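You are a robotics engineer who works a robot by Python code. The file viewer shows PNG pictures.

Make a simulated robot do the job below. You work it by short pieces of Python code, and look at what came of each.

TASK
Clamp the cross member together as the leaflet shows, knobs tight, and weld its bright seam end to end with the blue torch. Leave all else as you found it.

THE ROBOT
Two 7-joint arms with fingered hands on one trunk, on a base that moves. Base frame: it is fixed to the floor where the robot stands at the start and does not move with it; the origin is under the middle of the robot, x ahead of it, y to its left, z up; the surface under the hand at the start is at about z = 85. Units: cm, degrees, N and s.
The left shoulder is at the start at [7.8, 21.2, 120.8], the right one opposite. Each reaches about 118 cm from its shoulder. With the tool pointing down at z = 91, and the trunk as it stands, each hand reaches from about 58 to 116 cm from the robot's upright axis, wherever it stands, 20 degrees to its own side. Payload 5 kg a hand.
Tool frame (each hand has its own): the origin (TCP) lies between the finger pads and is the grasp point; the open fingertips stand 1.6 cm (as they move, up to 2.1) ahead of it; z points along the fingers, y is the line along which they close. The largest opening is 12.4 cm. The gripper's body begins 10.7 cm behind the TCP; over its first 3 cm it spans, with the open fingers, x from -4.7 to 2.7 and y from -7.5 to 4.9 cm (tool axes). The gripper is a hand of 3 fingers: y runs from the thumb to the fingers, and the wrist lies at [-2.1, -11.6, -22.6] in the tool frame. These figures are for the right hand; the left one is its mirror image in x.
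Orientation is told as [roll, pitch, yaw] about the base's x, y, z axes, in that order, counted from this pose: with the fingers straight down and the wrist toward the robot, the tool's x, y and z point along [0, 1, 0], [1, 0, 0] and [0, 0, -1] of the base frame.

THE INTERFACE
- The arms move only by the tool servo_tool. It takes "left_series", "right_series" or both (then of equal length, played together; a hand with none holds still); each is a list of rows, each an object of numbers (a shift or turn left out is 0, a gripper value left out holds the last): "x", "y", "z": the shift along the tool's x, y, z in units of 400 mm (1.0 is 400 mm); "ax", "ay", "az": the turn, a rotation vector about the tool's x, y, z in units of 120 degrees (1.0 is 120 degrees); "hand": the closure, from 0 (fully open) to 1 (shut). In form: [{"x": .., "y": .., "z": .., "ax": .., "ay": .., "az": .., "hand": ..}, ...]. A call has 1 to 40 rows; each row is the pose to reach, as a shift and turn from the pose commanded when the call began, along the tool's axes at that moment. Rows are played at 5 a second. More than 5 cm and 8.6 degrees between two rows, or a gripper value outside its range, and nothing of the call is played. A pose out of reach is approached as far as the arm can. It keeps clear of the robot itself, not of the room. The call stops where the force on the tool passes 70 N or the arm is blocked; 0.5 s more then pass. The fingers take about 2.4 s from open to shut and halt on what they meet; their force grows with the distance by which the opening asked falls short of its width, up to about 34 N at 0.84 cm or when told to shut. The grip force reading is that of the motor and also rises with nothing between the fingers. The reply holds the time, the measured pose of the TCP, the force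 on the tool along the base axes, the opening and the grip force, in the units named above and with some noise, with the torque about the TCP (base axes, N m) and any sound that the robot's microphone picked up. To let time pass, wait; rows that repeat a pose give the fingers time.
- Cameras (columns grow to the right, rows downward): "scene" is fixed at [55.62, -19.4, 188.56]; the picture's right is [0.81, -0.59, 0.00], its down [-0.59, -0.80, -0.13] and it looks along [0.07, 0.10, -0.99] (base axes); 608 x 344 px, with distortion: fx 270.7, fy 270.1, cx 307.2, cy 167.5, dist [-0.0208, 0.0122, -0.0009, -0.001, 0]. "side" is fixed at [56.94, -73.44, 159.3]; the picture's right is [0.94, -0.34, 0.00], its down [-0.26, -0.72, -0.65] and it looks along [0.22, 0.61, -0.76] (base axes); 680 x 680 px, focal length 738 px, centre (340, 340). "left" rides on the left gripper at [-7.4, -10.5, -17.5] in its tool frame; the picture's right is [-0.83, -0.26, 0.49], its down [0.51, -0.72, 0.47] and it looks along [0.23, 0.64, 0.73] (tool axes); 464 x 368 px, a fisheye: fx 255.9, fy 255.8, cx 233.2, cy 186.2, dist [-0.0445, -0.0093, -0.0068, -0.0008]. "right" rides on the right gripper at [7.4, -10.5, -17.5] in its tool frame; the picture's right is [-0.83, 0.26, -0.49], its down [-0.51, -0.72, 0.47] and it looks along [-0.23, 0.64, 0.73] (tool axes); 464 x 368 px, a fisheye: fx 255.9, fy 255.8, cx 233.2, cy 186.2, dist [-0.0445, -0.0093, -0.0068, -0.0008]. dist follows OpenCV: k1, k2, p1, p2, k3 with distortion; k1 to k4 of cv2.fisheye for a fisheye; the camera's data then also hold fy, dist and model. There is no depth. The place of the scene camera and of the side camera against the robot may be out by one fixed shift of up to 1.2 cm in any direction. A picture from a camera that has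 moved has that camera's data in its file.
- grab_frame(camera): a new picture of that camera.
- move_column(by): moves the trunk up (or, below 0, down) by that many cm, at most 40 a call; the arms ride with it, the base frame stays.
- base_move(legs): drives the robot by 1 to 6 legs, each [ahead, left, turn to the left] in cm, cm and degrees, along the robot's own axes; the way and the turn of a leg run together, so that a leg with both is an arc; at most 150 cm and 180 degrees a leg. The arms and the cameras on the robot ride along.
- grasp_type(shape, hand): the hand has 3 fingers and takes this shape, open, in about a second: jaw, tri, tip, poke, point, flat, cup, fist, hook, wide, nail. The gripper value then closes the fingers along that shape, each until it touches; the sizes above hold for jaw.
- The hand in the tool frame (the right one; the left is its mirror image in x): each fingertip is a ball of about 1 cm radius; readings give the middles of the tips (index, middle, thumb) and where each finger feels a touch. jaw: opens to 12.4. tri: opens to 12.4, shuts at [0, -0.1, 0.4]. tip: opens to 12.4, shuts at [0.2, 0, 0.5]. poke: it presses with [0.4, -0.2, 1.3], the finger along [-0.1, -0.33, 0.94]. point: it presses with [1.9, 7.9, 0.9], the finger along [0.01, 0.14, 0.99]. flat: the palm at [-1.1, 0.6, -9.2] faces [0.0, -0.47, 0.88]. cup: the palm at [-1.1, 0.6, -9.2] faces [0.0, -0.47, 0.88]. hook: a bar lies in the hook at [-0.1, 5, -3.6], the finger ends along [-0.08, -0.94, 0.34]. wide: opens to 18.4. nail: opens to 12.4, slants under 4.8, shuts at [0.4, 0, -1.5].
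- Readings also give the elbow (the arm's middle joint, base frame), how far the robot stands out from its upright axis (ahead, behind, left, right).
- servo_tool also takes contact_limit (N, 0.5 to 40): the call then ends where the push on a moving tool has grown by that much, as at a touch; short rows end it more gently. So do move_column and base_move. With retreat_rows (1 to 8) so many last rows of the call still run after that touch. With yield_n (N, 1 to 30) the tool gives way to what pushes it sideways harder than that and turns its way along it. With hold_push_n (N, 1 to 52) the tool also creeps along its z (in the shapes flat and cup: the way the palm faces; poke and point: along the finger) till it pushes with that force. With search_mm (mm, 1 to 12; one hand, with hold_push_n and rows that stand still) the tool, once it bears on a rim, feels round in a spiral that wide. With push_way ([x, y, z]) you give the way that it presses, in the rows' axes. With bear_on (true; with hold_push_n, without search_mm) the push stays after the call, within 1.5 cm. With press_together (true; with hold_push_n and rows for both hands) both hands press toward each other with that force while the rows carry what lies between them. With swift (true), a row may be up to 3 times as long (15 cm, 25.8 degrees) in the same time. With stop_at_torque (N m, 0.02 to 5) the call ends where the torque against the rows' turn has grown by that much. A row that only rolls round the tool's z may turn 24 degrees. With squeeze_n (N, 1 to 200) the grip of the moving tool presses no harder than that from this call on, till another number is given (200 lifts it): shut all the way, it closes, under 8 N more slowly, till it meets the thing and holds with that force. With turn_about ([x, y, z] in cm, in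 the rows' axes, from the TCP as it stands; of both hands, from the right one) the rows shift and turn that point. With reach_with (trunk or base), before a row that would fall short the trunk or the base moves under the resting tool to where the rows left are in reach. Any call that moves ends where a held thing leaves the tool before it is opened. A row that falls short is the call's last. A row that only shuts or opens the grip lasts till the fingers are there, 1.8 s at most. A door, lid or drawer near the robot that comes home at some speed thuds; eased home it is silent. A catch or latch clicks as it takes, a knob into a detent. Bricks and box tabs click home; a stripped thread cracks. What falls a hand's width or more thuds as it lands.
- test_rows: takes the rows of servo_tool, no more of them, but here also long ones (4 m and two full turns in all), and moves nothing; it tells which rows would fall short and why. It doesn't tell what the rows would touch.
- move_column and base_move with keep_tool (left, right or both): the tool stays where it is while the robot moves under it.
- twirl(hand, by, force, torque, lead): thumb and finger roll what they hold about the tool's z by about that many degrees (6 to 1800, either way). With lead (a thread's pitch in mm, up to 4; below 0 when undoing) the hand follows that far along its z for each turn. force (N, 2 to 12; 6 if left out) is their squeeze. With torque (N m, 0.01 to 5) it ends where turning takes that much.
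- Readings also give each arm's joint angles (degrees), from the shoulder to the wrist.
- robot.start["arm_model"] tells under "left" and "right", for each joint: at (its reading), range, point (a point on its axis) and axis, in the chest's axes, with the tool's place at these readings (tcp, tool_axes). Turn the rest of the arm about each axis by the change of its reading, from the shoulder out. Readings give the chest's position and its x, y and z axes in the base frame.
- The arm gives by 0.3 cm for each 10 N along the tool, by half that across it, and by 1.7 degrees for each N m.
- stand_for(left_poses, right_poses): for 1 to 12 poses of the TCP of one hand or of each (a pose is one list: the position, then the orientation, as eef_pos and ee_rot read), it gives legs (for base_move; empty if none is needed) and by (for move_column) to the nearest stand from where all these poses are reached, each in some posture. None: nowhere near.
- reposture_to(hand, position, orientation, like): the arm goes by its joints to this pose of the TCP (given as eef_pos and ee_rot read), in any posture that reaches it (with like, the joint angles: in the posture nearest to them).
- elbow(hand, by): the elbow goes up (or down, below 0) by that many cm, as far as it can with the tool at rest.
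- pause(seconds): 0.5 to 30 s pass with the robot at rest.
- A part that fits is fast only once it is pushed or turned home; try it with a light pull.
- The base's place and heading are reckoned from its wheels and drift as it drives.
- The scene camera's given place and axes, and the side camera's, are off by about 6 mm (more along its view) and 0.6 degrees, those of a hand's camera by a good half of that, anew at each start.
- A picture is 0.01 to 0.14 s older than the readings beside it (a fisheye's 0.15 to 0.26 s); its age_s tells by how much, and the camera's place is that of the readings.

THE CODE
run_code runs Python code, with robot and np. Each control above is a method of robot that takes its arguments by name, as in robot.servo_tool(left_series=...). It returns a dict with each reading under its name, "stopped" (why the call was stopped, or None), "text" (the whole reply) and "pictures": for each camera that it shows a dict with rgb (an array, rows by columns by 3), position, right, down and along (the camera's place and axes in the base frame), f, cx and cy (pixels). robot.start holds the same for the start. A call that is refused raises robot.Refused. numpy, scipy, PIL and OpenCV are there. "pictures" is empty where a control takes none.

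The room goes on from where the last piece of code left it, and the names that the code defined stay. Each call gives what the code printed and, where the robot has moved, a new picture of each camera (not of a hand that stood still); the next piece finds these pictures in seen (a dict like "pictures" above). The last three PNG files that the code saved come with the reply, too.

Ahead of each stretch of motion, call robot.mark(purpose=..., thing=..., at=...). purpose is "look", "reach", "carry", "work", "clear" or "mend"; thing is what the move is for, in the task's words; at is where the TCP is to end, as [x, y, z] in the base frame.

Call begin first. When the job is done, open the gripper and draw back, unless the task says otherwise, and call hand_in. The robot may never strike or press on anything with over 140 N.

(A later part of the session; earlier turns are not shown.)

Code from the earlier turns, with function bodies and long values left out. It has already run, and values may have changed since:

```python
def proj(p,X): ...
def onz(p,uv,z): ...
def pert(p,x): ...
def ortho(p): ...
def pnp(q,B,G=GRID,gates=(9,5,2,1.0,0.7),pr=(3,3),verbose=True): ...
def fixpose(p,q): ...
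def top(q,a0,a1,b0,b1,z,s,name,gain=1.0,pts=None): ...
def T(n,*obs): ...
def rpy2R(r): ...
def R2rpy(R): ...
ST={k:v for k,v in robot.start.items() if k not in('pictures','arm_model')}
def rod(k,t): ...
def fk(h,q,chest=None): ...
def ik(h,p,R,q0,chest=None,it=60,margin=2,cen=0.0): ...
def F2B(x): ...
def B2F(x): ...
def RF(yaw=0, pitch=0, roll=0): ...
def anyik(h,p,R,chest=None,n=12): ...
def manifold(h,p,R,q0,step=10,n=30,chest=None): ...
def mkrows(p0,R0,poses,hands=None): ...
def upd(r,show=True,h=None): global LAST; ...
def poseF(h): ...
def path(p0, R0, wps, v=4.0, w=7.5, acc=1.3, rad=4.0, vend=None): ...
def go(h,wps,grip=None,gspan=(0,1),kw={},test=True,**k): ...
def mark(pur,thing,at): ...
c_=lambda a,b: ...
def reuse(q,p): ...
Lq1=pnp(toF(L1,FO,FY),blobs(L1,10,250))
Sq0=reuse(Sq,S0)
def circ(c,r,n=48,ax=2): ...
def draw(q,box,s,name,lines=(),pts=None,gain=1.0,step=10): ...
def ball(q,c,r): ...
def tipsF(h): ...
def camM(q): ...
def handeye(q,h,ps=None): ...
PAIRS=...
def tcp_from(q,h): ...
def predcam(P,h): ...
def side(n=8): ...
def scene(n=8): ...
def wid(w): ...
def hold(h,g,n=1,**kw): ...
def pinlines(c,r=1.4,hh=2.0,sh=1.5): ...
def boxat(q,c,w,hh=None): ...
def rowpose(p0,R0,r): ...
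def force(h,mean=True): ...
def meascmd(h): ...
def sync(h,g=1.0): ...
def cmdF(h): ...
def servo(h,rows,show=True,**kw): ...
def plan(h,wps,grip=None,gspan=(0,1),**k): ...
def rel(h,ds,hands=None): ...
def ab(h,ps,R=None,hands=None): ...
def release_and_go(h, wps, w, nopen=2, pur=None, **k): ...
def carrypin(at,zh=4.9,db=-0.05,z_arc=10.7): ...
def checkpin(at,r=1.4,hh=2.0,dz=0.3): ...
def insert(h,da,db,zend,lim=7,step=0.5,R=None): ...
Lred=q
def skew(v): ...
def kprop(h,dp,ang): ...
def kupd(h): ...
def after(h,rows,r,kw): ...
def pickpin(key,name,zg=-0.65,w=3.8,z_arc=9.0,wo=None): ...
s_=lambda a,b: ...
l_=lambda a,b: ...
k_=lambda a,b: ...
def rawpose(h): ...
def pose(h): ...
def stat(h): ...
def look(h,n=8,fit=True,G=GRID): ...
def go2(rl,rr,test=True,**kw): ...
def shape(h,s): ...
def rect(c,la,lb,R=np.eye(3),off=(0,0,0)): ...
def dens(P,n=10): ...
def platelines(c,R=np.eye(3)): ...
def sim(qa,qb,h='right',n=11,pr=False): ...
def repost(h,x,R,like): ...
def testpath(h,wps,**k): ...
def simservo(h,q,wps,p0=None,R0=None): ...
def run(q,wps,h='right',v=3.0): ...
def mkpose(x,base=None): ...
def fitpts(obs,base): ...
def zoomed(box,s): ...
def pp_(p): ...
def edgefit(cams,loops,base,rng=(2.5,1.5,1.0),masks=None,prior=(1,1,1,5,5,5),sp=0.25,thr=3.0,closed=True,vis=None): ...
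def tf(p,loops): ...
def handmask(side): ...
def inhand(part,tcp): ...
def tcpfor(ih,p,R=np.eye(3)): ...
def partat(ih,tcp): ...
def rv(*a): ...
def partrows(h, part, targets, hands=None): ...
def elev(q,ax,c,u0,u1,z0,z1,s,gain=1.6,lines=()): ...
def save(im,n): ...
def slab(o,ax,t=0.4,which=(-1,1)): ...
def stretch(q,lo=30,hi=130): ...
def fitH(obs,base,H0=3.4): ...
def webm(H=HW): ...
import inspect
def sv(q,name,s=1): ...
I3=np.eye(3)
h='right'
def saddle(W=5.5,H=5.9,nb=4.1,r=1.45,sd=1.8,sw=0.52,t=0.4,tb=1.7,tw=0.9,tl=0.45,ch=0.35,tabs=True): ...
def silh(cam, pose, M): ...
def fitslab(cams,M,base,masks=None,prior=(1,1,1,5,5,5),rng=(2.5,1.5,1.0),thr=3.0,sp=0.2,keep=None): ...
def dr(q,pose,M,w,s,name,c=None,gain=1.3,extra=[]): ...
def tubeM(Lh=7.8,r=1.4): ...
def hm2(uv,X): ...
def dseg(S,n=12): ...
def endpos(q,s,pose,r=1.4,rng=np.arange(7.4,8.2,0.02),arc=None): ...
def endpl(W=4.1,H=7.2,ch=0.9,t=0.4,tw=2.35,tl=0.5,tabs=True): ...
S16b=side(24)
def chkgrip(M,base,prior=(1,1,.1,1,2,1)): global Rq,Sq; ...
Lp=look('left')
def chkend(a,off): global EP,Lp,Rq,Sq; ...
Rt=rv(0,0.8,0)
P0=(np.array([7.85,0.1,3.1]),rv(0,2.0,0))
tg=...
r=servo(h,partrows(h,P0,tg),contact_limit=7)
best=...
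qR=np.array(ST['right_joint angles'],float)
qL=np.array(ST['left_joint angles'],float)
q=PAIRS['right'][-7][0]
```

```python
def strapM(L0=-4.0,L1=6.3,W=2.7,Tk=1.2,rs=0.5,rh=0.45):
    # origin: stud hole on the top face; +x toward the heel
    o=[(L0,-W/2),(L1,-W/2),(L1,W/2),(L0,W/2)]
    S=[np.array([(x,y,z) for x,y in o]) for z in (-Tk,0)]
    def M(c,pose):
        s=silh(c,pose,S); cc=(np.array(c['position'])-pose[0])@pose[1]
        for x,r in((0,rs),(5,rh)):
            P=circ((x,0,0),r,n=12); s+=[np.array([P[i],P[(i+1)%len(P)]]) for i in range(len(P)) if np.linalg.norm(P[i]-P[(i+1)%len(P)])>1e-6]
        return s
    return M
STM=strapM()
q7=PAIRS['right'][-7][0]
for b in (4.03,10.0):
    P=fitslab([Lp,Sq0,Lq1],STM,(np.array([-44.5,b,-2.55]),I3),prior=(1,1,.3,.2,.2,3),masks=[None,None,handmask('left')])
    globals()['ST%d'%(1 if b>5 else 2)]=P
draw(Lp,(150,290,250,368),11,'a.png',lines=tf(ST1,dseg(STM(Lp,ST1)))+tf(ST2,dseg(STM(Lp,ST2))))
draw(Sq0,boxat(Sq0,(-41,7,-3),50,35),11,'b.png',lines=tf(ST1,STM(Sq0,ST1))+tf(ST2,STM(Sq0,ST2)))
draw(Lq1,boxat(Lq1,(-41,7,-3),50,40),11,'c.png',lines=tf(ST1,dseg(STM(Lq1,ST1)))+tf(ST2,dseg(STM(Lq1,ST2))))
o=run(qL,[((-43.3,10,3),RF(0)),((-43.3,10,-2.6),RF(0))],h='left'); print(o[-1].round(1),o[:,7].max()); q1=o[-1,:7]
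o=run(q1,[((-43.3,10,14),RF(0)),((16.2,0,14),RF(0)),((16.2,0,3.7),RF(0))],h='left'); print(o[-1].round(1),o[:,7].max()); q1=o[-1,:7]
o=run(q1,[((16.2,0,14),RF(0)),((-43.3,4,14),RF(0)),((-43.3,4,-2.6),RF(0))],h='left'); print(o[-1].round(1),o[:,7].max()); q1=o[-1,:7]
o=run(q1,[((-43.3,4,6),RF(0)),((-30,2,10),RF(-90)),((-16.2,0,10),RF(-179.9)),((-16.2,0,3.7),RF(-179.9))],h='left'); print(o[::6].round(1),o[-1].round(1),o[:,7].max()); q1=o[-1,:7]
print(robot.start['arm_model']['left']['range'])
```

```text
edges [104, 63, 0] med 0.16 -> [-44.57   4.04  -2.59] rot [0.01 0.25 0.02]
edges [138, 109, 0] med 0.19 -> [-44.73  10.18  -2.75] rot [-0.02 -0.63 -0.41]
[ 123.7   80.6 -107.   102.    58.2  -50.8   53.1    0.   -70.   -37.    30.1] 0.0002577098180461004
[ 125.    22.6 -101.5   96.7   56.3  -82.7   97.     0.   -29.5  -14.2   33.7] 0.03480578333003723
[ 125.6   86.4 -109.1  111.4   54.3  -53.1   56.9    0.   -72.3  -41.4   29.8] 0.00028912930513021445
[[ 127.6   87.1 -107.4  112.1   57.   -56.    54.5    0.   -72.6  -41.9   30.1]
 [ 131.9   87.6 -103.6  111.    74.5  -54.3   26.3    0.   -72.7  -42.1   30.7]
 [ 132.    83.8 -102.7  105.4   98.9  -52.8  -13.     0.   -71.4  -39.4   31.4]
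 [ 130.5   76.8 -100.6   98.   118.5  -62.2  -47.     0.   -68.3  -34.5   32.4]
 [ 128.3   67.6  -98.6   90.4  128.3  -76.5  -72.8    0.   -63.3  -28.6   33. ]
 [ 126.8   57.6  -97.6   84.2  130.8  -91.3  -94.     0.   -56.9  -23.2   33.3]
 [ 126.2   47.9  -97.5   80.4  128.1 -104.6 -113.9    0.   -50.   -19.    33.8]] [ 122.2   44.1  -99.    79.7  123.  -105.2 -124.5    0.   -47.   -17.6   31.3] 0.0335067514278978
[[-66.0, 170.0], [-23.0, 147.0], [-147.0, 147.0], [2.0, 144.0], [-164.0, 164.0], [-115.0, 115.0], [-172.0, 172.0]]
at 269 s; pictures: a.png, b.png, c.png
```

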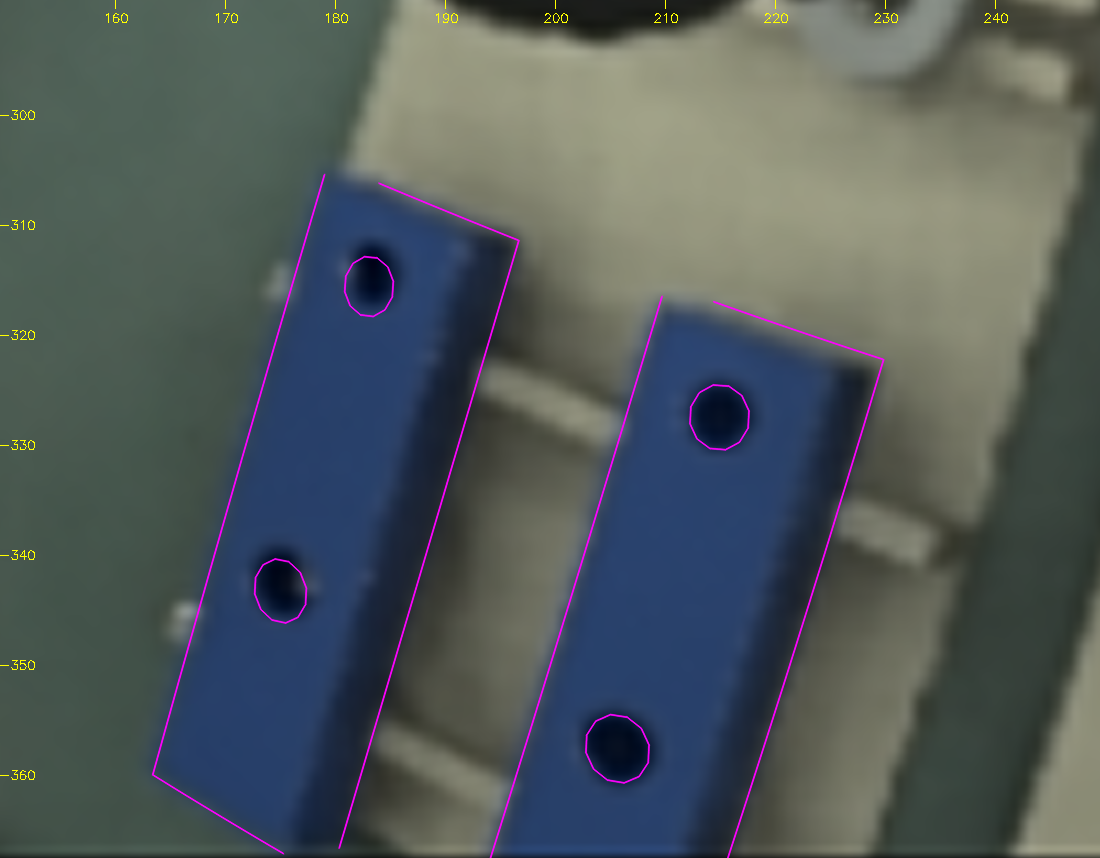

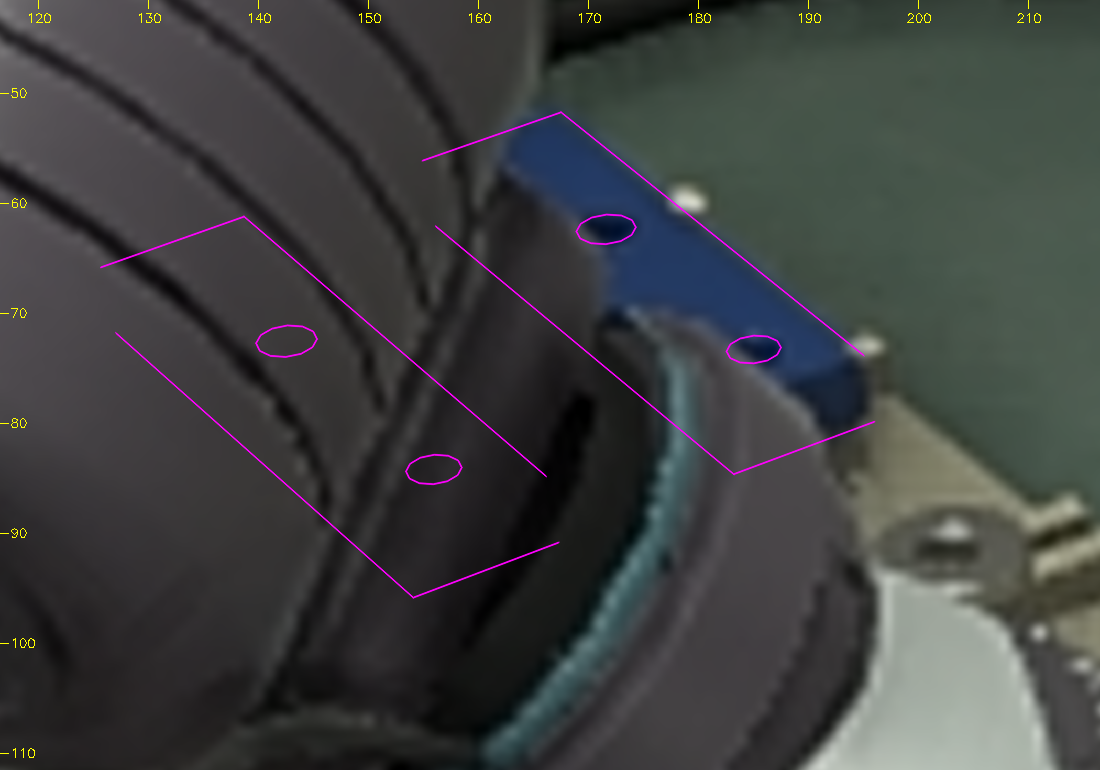

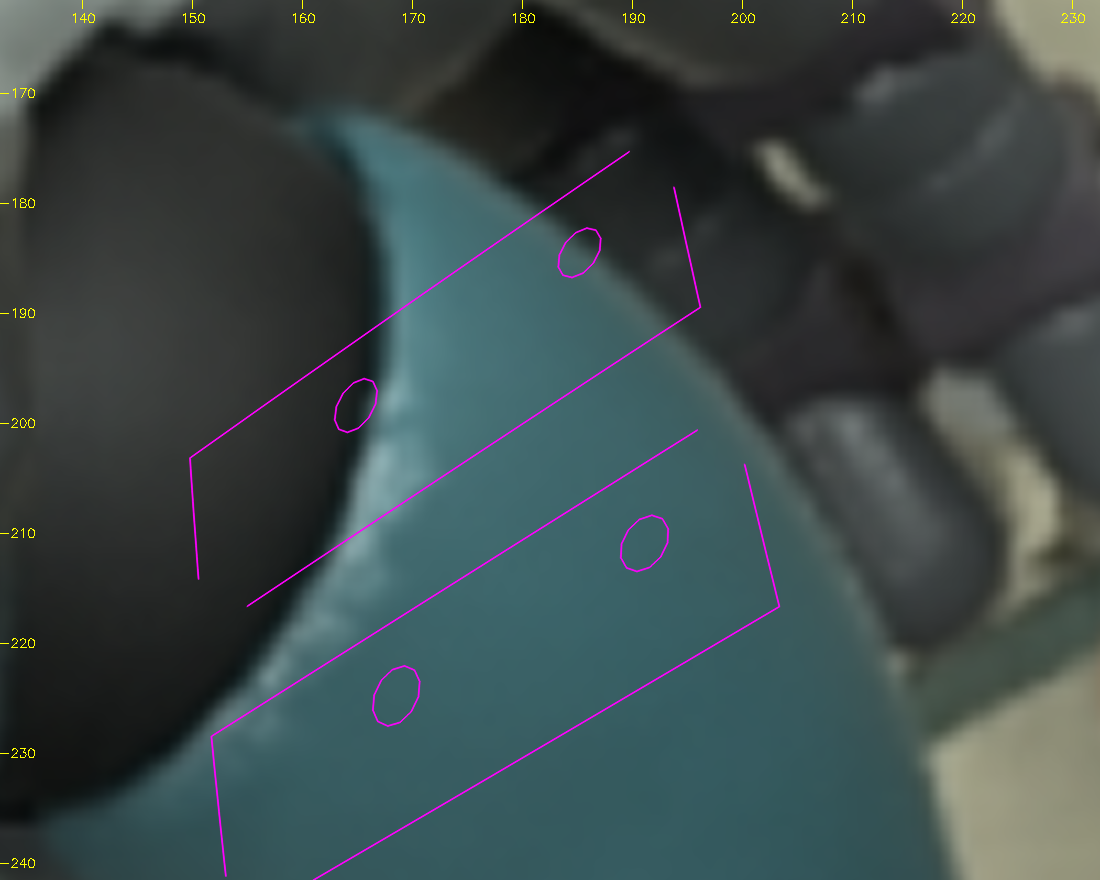

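```python
STM=strapM(-3.9,6.2,2.6)
mark('clear','end plate',(8.2,0,14))
hold('right',wid(5.6),2)
p=cmdF('right')
rr=plan('right',[((p[0]+0.05,p[1],14.0),RF(0)),((40,-3,12),RF(48))],rad=3.0)
rl=plan('left',[((-40,7,8),RF(-8)),((-43.35,9.95,4),RF(0)),((-43.35,9.95,0.0),RF(0))],rad=3.0,grip=wid(3.8),acc=1.0)
print(len(rl),len(rr))
mark('reach','strap',(-43.35,9.95,-2.65))
r=go2(rl,rr)
h='left'
Sq=side(); Rp=look('right'); Lq=look('left')
hl=handmask('left')
P=fitslab([Lq,Sq],STM,(np.array([-44.5,10.05,-2.6]),I3),prior=(1,1,.3,.2,.2,3),masks=[hl,None])
tp=tcp_from(Lq,h); tt=[tp[0]+tp[1]@np.array(t) for t in ST['left_fingertips']]; print(np.array(tt))
draw(Lq,boxat(Lq,(-42,8,-2.6),80,60),6,'a.png',lines=tf(P,dseg(STM(Lq,P)))+[ball(Lq,t,1) for t in tt])
draw(Sq,boxat(Sq,(-42,7,-2),50,40),10,'b.png',lines=tf(P,STM(Sq,P))+[ball(Sq,t,1) for t in tt])
draw(Rp,boxat(Rp,(3,0,5),70,60),8,'c.png');
```

```text
| left_mean force: [0.08, -0.14, -0.12] | right_mean force: [0.09, -0.27, 0.31] | right joints allow a turn about the tool's z of: [130.0, -200.0]
right t=271.8 F[ 8.25 -0.01  7.96] rpy[ 0.9 -1.4  1.4] force(F)[0.28 0.   0.31] tq[0.07 0.05 0.01] w=5.6 g=0.0 q=[114, 30, -82, 103, 55, -72, 56] elbF[ 44. -41.  26.]
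13 12
  | left joints allow a turn about the tool's z of: [190.0, -140.0] | right joints allow a turn about the tool's z of: [220.0, -120.0]
left t=274.9 F[-43.27   9.78   0.09] rpy[0.  0.3 0. ] force(F)[0.25 0.76 0.1 ] tq[0.   0.01 0.  ] w=3.99 g=0.0 q=[124, 81, -105, 103, 60, -54, 52] elbF[-70. -38.  30.]
right t=274.9 F[40.03 -3.16 12.22] rpy[ 0.1 -0.2 48.1] force(F)[ 0.31  0.32 -0.5 ] tq[-0.03 -0.02 -0.02] w=5.6 g=0.0 q=[110, 48, -69, 77, 104, -73, -40] elbF[ 53. -52.  26.]
n 26 rms 0.07 x [-0.02  0.06  0.06  0.15 -0.13  0.14]
vision TCP [40.01 -3.05 12.3 ] minus reading [-0.01  0.1   0.08] rot [ 0.15 -0.13  0.14]
n 2 rms 0.03 x [-0.12  0.02 -0.02  0.    0.11 -0.14]
vision TCP [-43.4    9.82   0.09] minus reading [-0.13  0.04 -0.  ] rot [ 0.    0.11 -0.14]
edges [76, 139] med 0.24 -> [-44.71  10.12  -2.71] rot [ 1.15  0.01 -0.34]
[[-42.19  12.78  -0.37]
 [-44.55  12.69  -0.42]
 [-43.43   6.83  -0.2 ]]
at 275 s; pictures: scene, right, left, side, a.png, b.png, c.png
```

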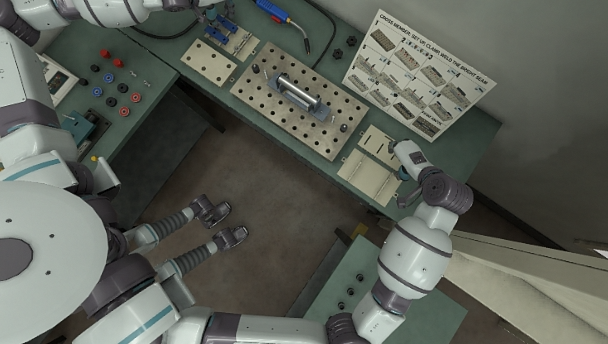

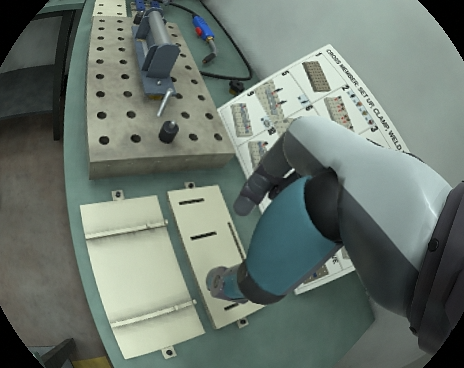

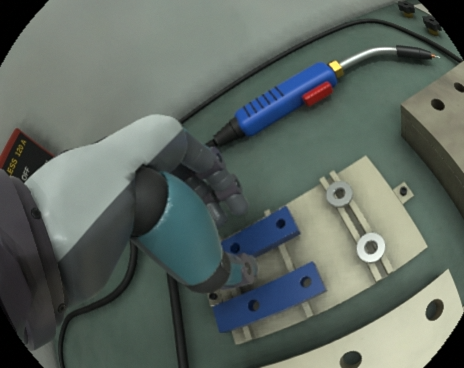

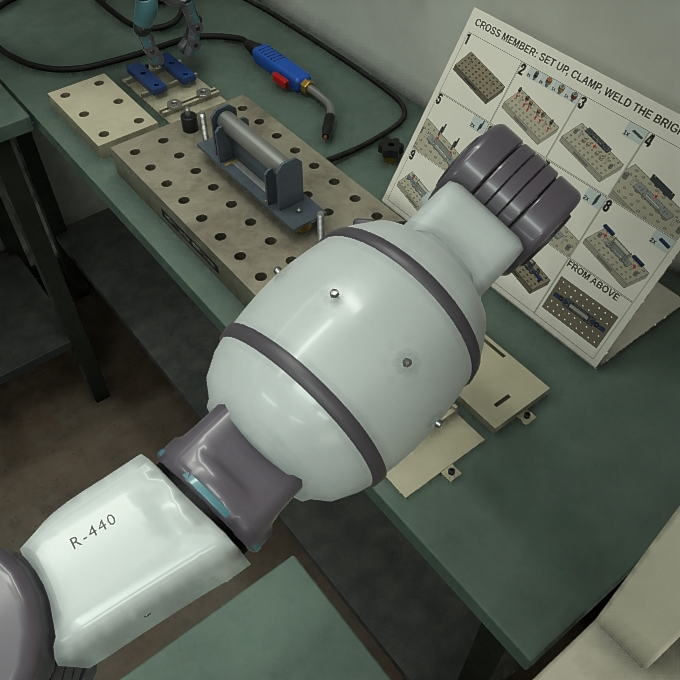

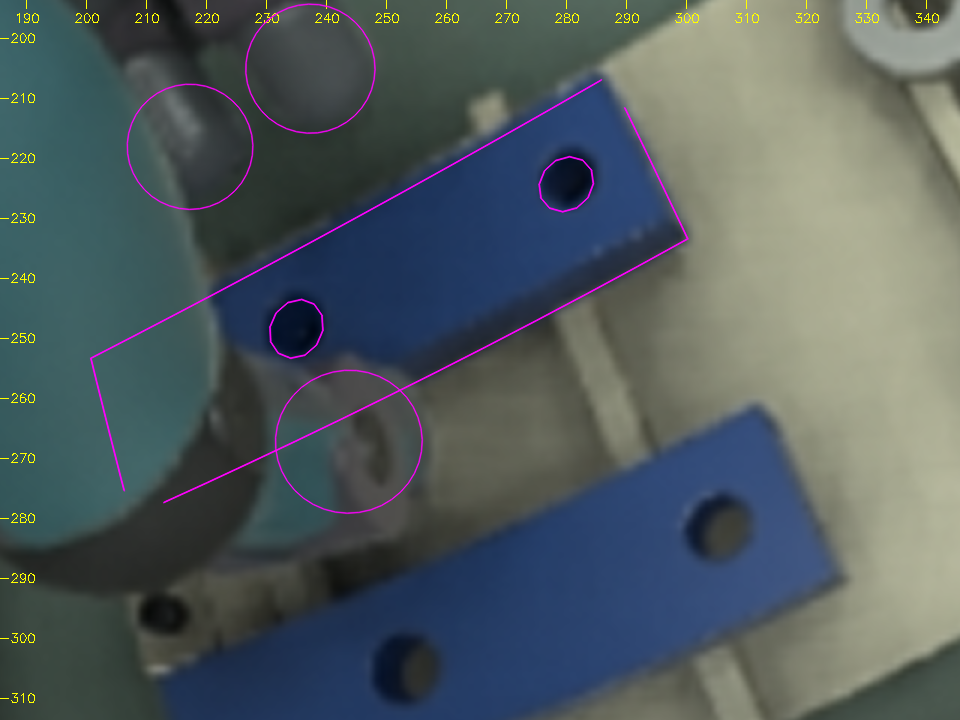

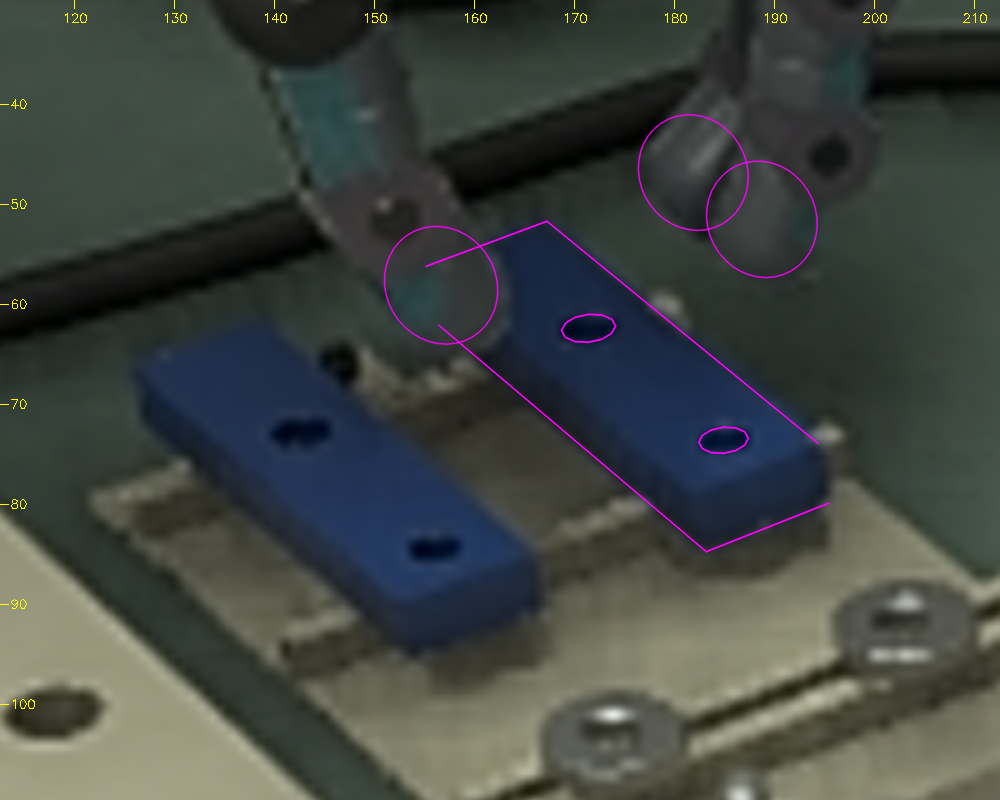

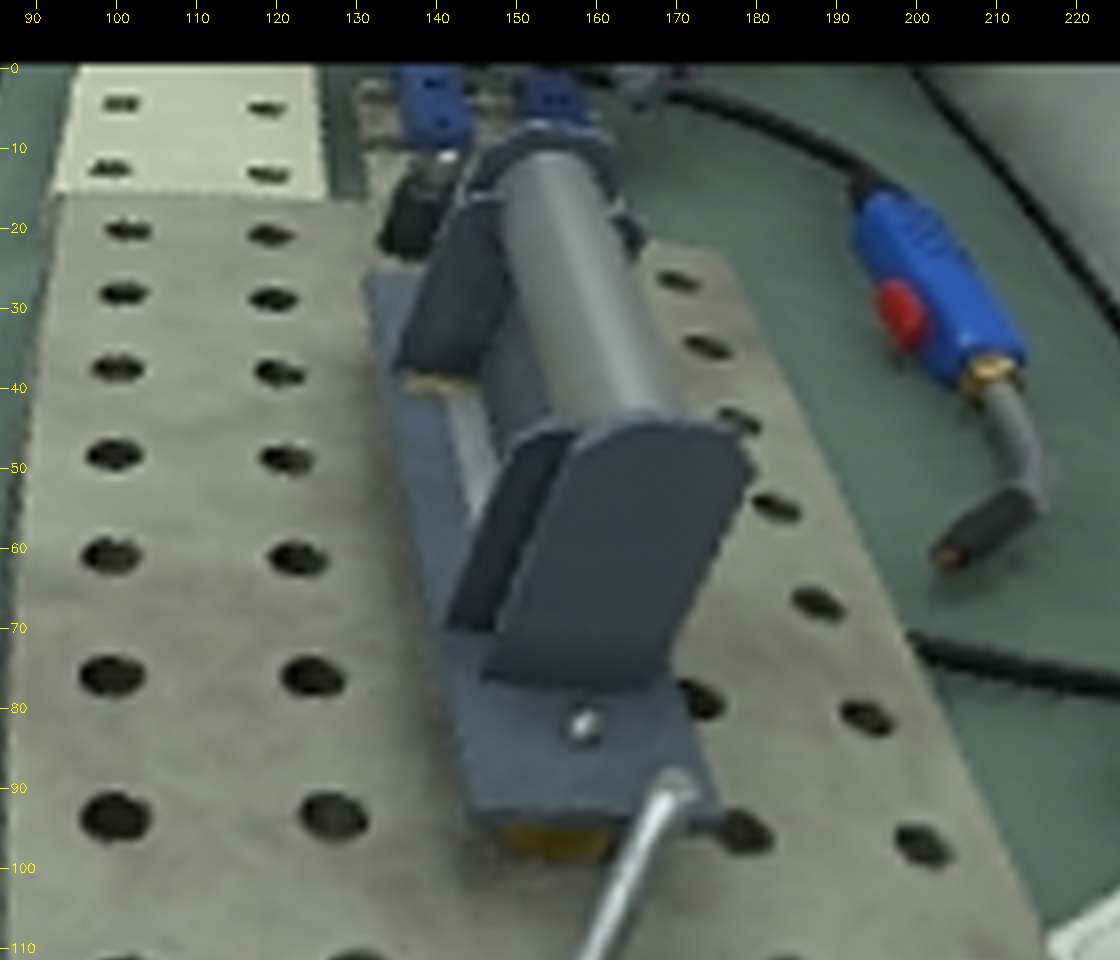

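```python
ds=[(-0.05,0.25,-0.6),(-0.08,0.33,-1.3),(-0.08,0.33,-2.0),(-0.08,0.33,-2.5),(-0.08,0.33,-2.85)]
r=servo(h,rel(h,ds,[wid(3.45)]*5),contact_limit=5); print(r['stopped'])
if not r['stopped']:
    r=servo(h,[{'hand':wid(2.6)},{'hand':1.0},{'hand':1.0}],squeeze_n=22)
    print(ST['left_fingertips'],ST['left_touch'])
```

```text
| left joints allow a turn about the tool's z of: [190.0, -140.0]
left t=276.4 F[-43.39  10.24  -2.85] rpy[0.  0.3 0. ] force(F)[ 0.51 -0.37  0.  ] tq[-0.03 -0.01  0.  ] w=3.43 g=0.0 q=[121, 80, -105, 102, 58, -51, 53] elbF[-70. -37.  30.]
None
  | left_mean force: [-0.2, -0.07, 0.02] | left_touch: [[-1.18, 1.4, 0.37], [1.17, 1.47, 0.39], [0.02, -1.37, 0.29]] | right_mean force: [-0.06, -0.06, 0.12] | left joints allow a turn about the tool's z of: [190.0, -140.0]
left t=277.6 F[-43.4   10.23  -2.9 ] rpy[0.  0.2 0. ] force(F)[ 0.01 -0.21  0.02] tq[ 0.02  0.03 -0.01] w=2.71 g=22.6 q=[121, 80, -105, 102, 58, -51, 53] elbF[-70. -37.  30.]
[[-1.13, 2.13, 0.4], [1.28, 2.1, 0.39], [0.02, -2.18, 0.25]] [[-1.18, 1.4, 0.37], [1.17, 1.47, 0.39], [0.02, -1.37, 0.29]]
at 278 s; pictures: scene, left, side
```

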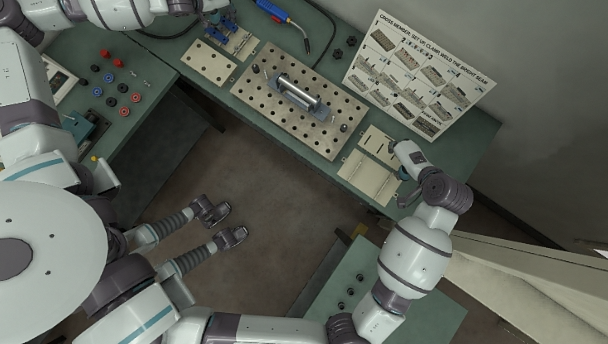

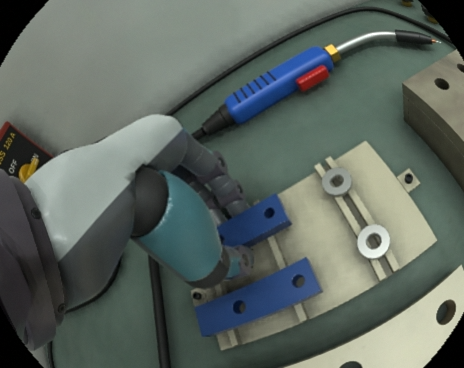

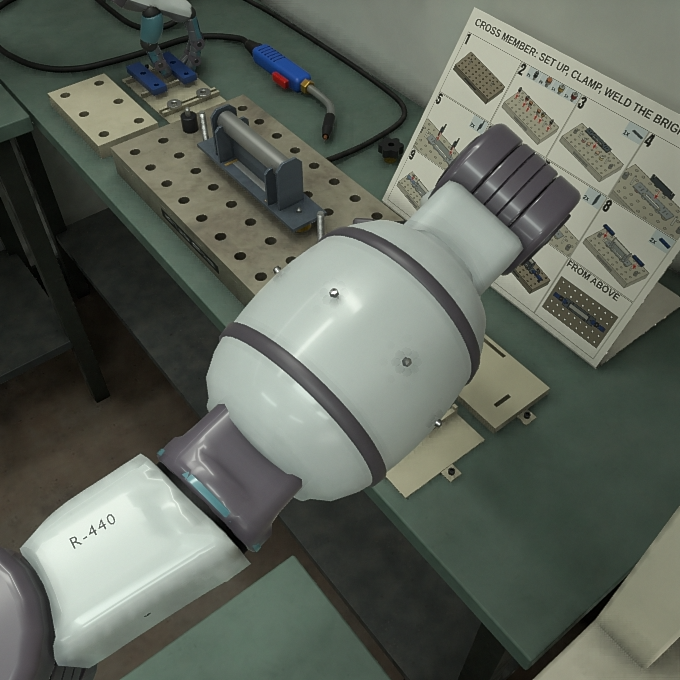

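```python
Lg=look(h,fit=False); Pg=fitslab([Lg],STM,(np.array([-44.6,10.15,-2.65]),I3),prior=(1,1,.05,.2,.2,3),masks=[hl]); IH=inhand(Pg,tcp_from(Lg,h)); print(IH[0])
p=cmdF(h); mark('carry','strap',(16.1,0,3.6))
r=go(h,[((p[0],p[1],1.0),RF(0)),((-38,9,14.0),RF(0)),((16.3,0,14.0),RF(0)),((16.2,0,7.6),RF(0))],rad=3.5,acc=1.0); print(r['stopped'])
Sq=side(); Rp=look('right'); Lq=look('left')
b0=partat(IH,tcp_from(Lq,h)); print(pp_(b0))
P=fitslab([Lq,Rp],STM,b0,prior=(.3,.3,.3,2,2,2),masks=[hl,lambda uv,X:X[:,0]>3])
def studl(a,b=0,zt=5.5): return [circ((a,b,zt),0.4),circ((a+5*np.sign(a),b,2.7),1.2),circ((a+5*np.sign(a),b,3.8),0.3)]
draw(Lq,boxat(Lq,(17,0,5),70,55),7,'a.png',lines=tf(P,dseg(STM(Lq,P)))+studl(15))
draw(Rp,boxat(Rp,(17,0,5),45),11,'b.png',lines=tf(P,dseg(STM(Rp,P)))+studl(15))
draw(Sq,boxat(Sq,(15,0,5),45),11,'c.png',lines=tf(P,dseg(STM(Sq,P)))+studl(15));
```

```text
edges [41] med 0.12 -> [-44.65  10.29  -2.64] rot [-0.04  0.02 -0.  ]
[ 1.26  0.07 -0.26]
  | left_touch: [[-1.32, 1.37, 0.56], [1.24, 1.34, 0.46], [-0.11, -1.35, 0.33]] | left joints allow a turn about the tool's z of: [230.0, -100.0]
left t=283.0 F[16.29 -0.16  7.33] rpy[-0.1  0.1  0.1] force(F)[ 0.06 -0.13 -1.8 ] tq[0.04 0.01 0.03] w=2.47 g=22.8 q=[127, 23, -100, 97, 59, -84, 96] elbF[-30. -14.  35.]
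cmd-meas gap [ 0.09 -0.16 -0.27]
None
n 23 rms 0.07 x [-0.05  0.05 -0.01  0.08 -0.14  0.13]
vision TCP [39.99 -3.07 12.19] minus reading [-0.03  0.07  0.  ] rot [ 0.08 -0.14  0.13]
n 13 rms 0.05 x [ 0.02  0.03  0.03 -0.11 -0.05 -0.01]
vision TCP [16.32 -0.16  7.34] minus reading [ 0.03 -0.    0.01] rot [-0.11 -0.05 -0.01]
[15.06 -0.1   7.6 ] rot [-0.05 -0.13  0.09]
edges [66, 53] med 0.24 -> [15.29 -0.57  8.44] rot [2.25 6.64 3.54]
at 283 s; pictures: scene, left, side, a.png, b.png, c.png
```

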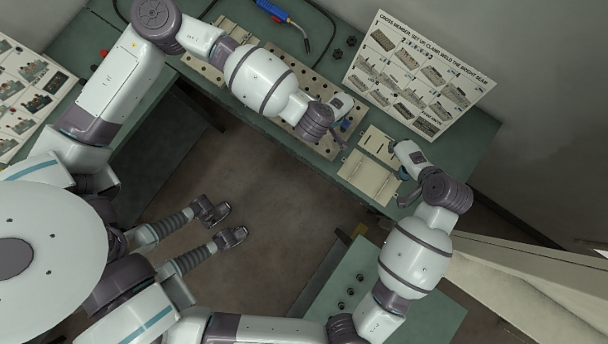

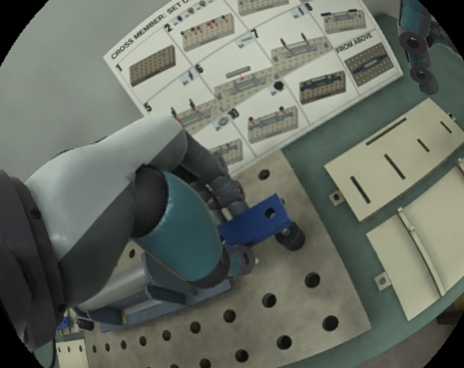

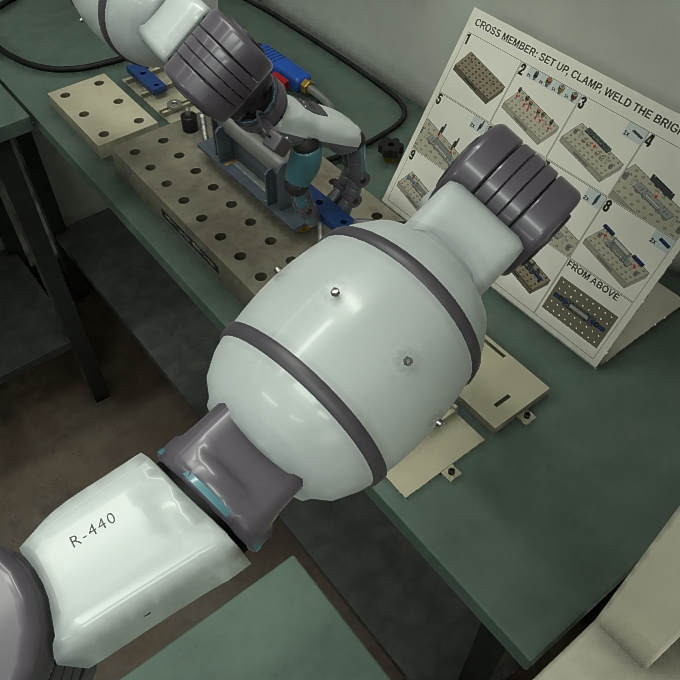

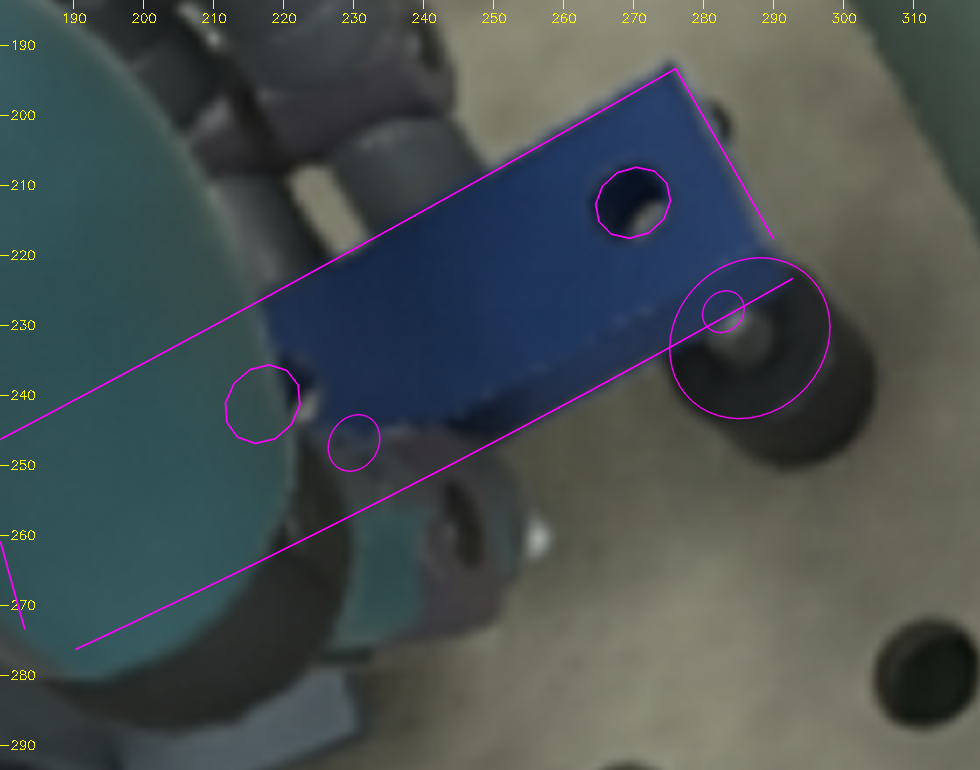

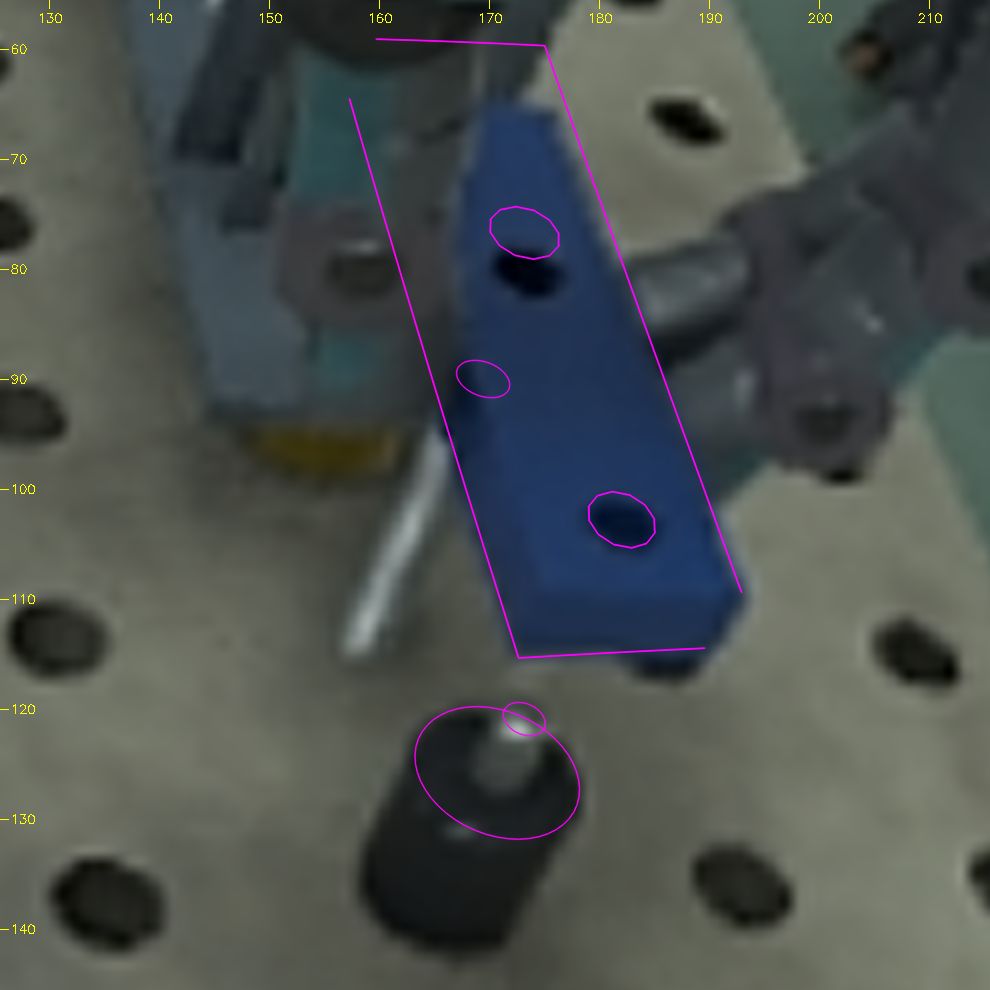

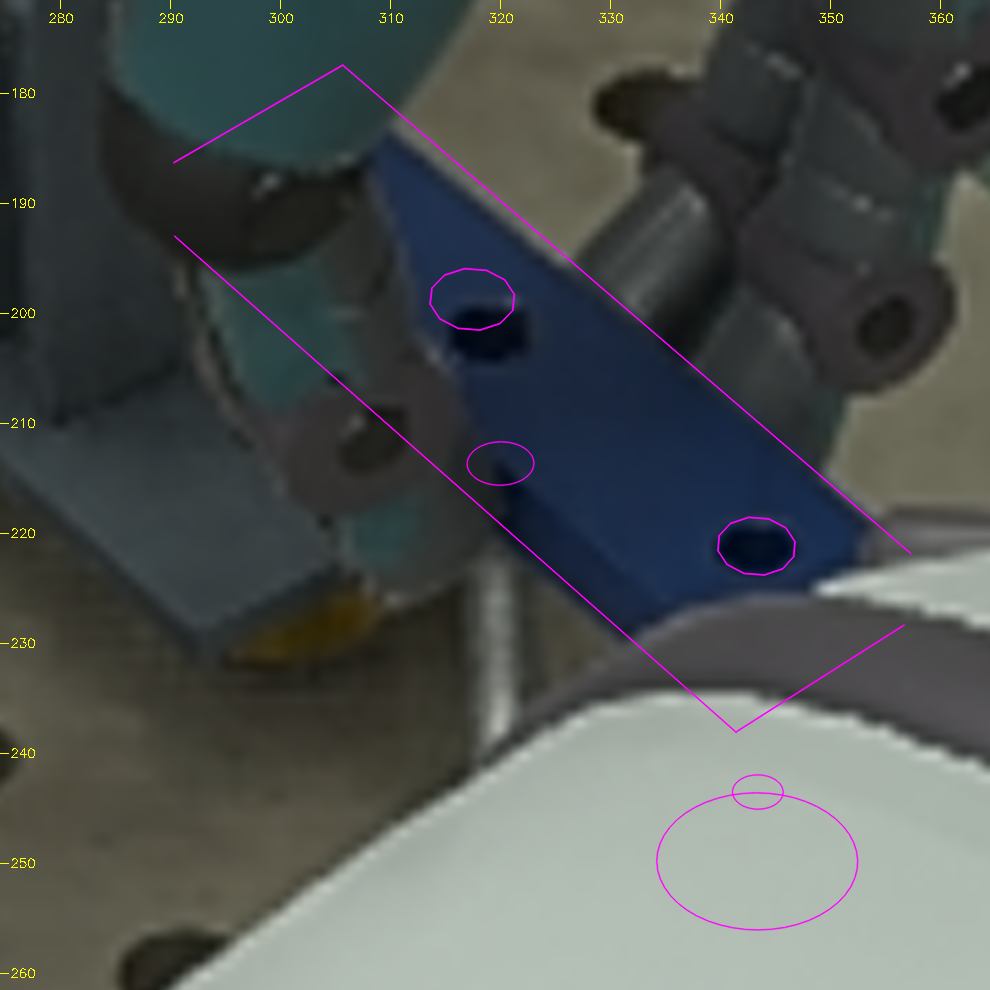

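```python
T('heel',(Lq,(270.3,212.6)),(Rp,(182.1,102.8)),(Sq,(343.3,221.3)))
T('stud hole',(Rp,(173.6,80.2)),(Sq,(319.0,201.8)))
for z in (7.6,7.8,8.0): print(z,onz(Sq,(319.0,201.8),z),onz(Rp,(173.6,80.2),z),onz(Lq,(270.3,212.6),z))
P=fitslab([Lq,Rp,Sq],STM,(np.array([15.2,-0.35,7.9]),rv(0,0,2)),prior=(.3,.3,.3,2,2,2),masks=[lambda uv,X:hl(uv,X)&(X[:,0]>2.3),lambda uv,X:(X[:,0]>3)|(X[:,1]>-1),lambda uv,X:(X[:,0]>-1)&(X[:,0]<5.6)&((X[:,1]>-1)|(X[:,0]>2.5))],rng=(1.5,1.0))
print(P[0]+P[1]@[5,0,0])
Rold=PAIRS['right'][-2][0]
im1=draw(Rold,boxat(Rold,(17,0,4),28),16,'a.png',lines=studl(15))
draw(S16b,boxat(S16b,(17,0,4),35),14,'b.png',lines=studl(15))
draw(Lq,boxat(Lq,(17,0,5),70,55),7,'c.png',lines=tf(P,dseg(STM(Lq,P))));
```

```text
heel [20.27 -0.26  7.87] [array([-0.1, -0.2]), array([-0.1,  0. ]), array([-0., -0.])]
stud hole [14.9  -0.04  7.45] [array([-0.1,  0.1]), array([ 0.1, -0.1])]
7.6 [15.07 -0.17  7.6 ] [15.08 -0.12  7.6 ] [20.22 -0.11  7.6 ]
7.8 [15.27 -0.31  7.8 ] [15.33 -0.26  7.8 ] [20.25 -0.24  7.8 ]
8.0 [15.47 -0.46  8.  ] [15.58 -0.4   8.  ] [20.29 -0.36  8.  ]
edges [49, 108, 68] med 0.25 -> [15.27 -0.25  7.78] rot [ 4.56 -1.   -0.21]
[20.27 -0.27  7.87]
at 283 s; pictures: a.png, b.png, c.png
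```

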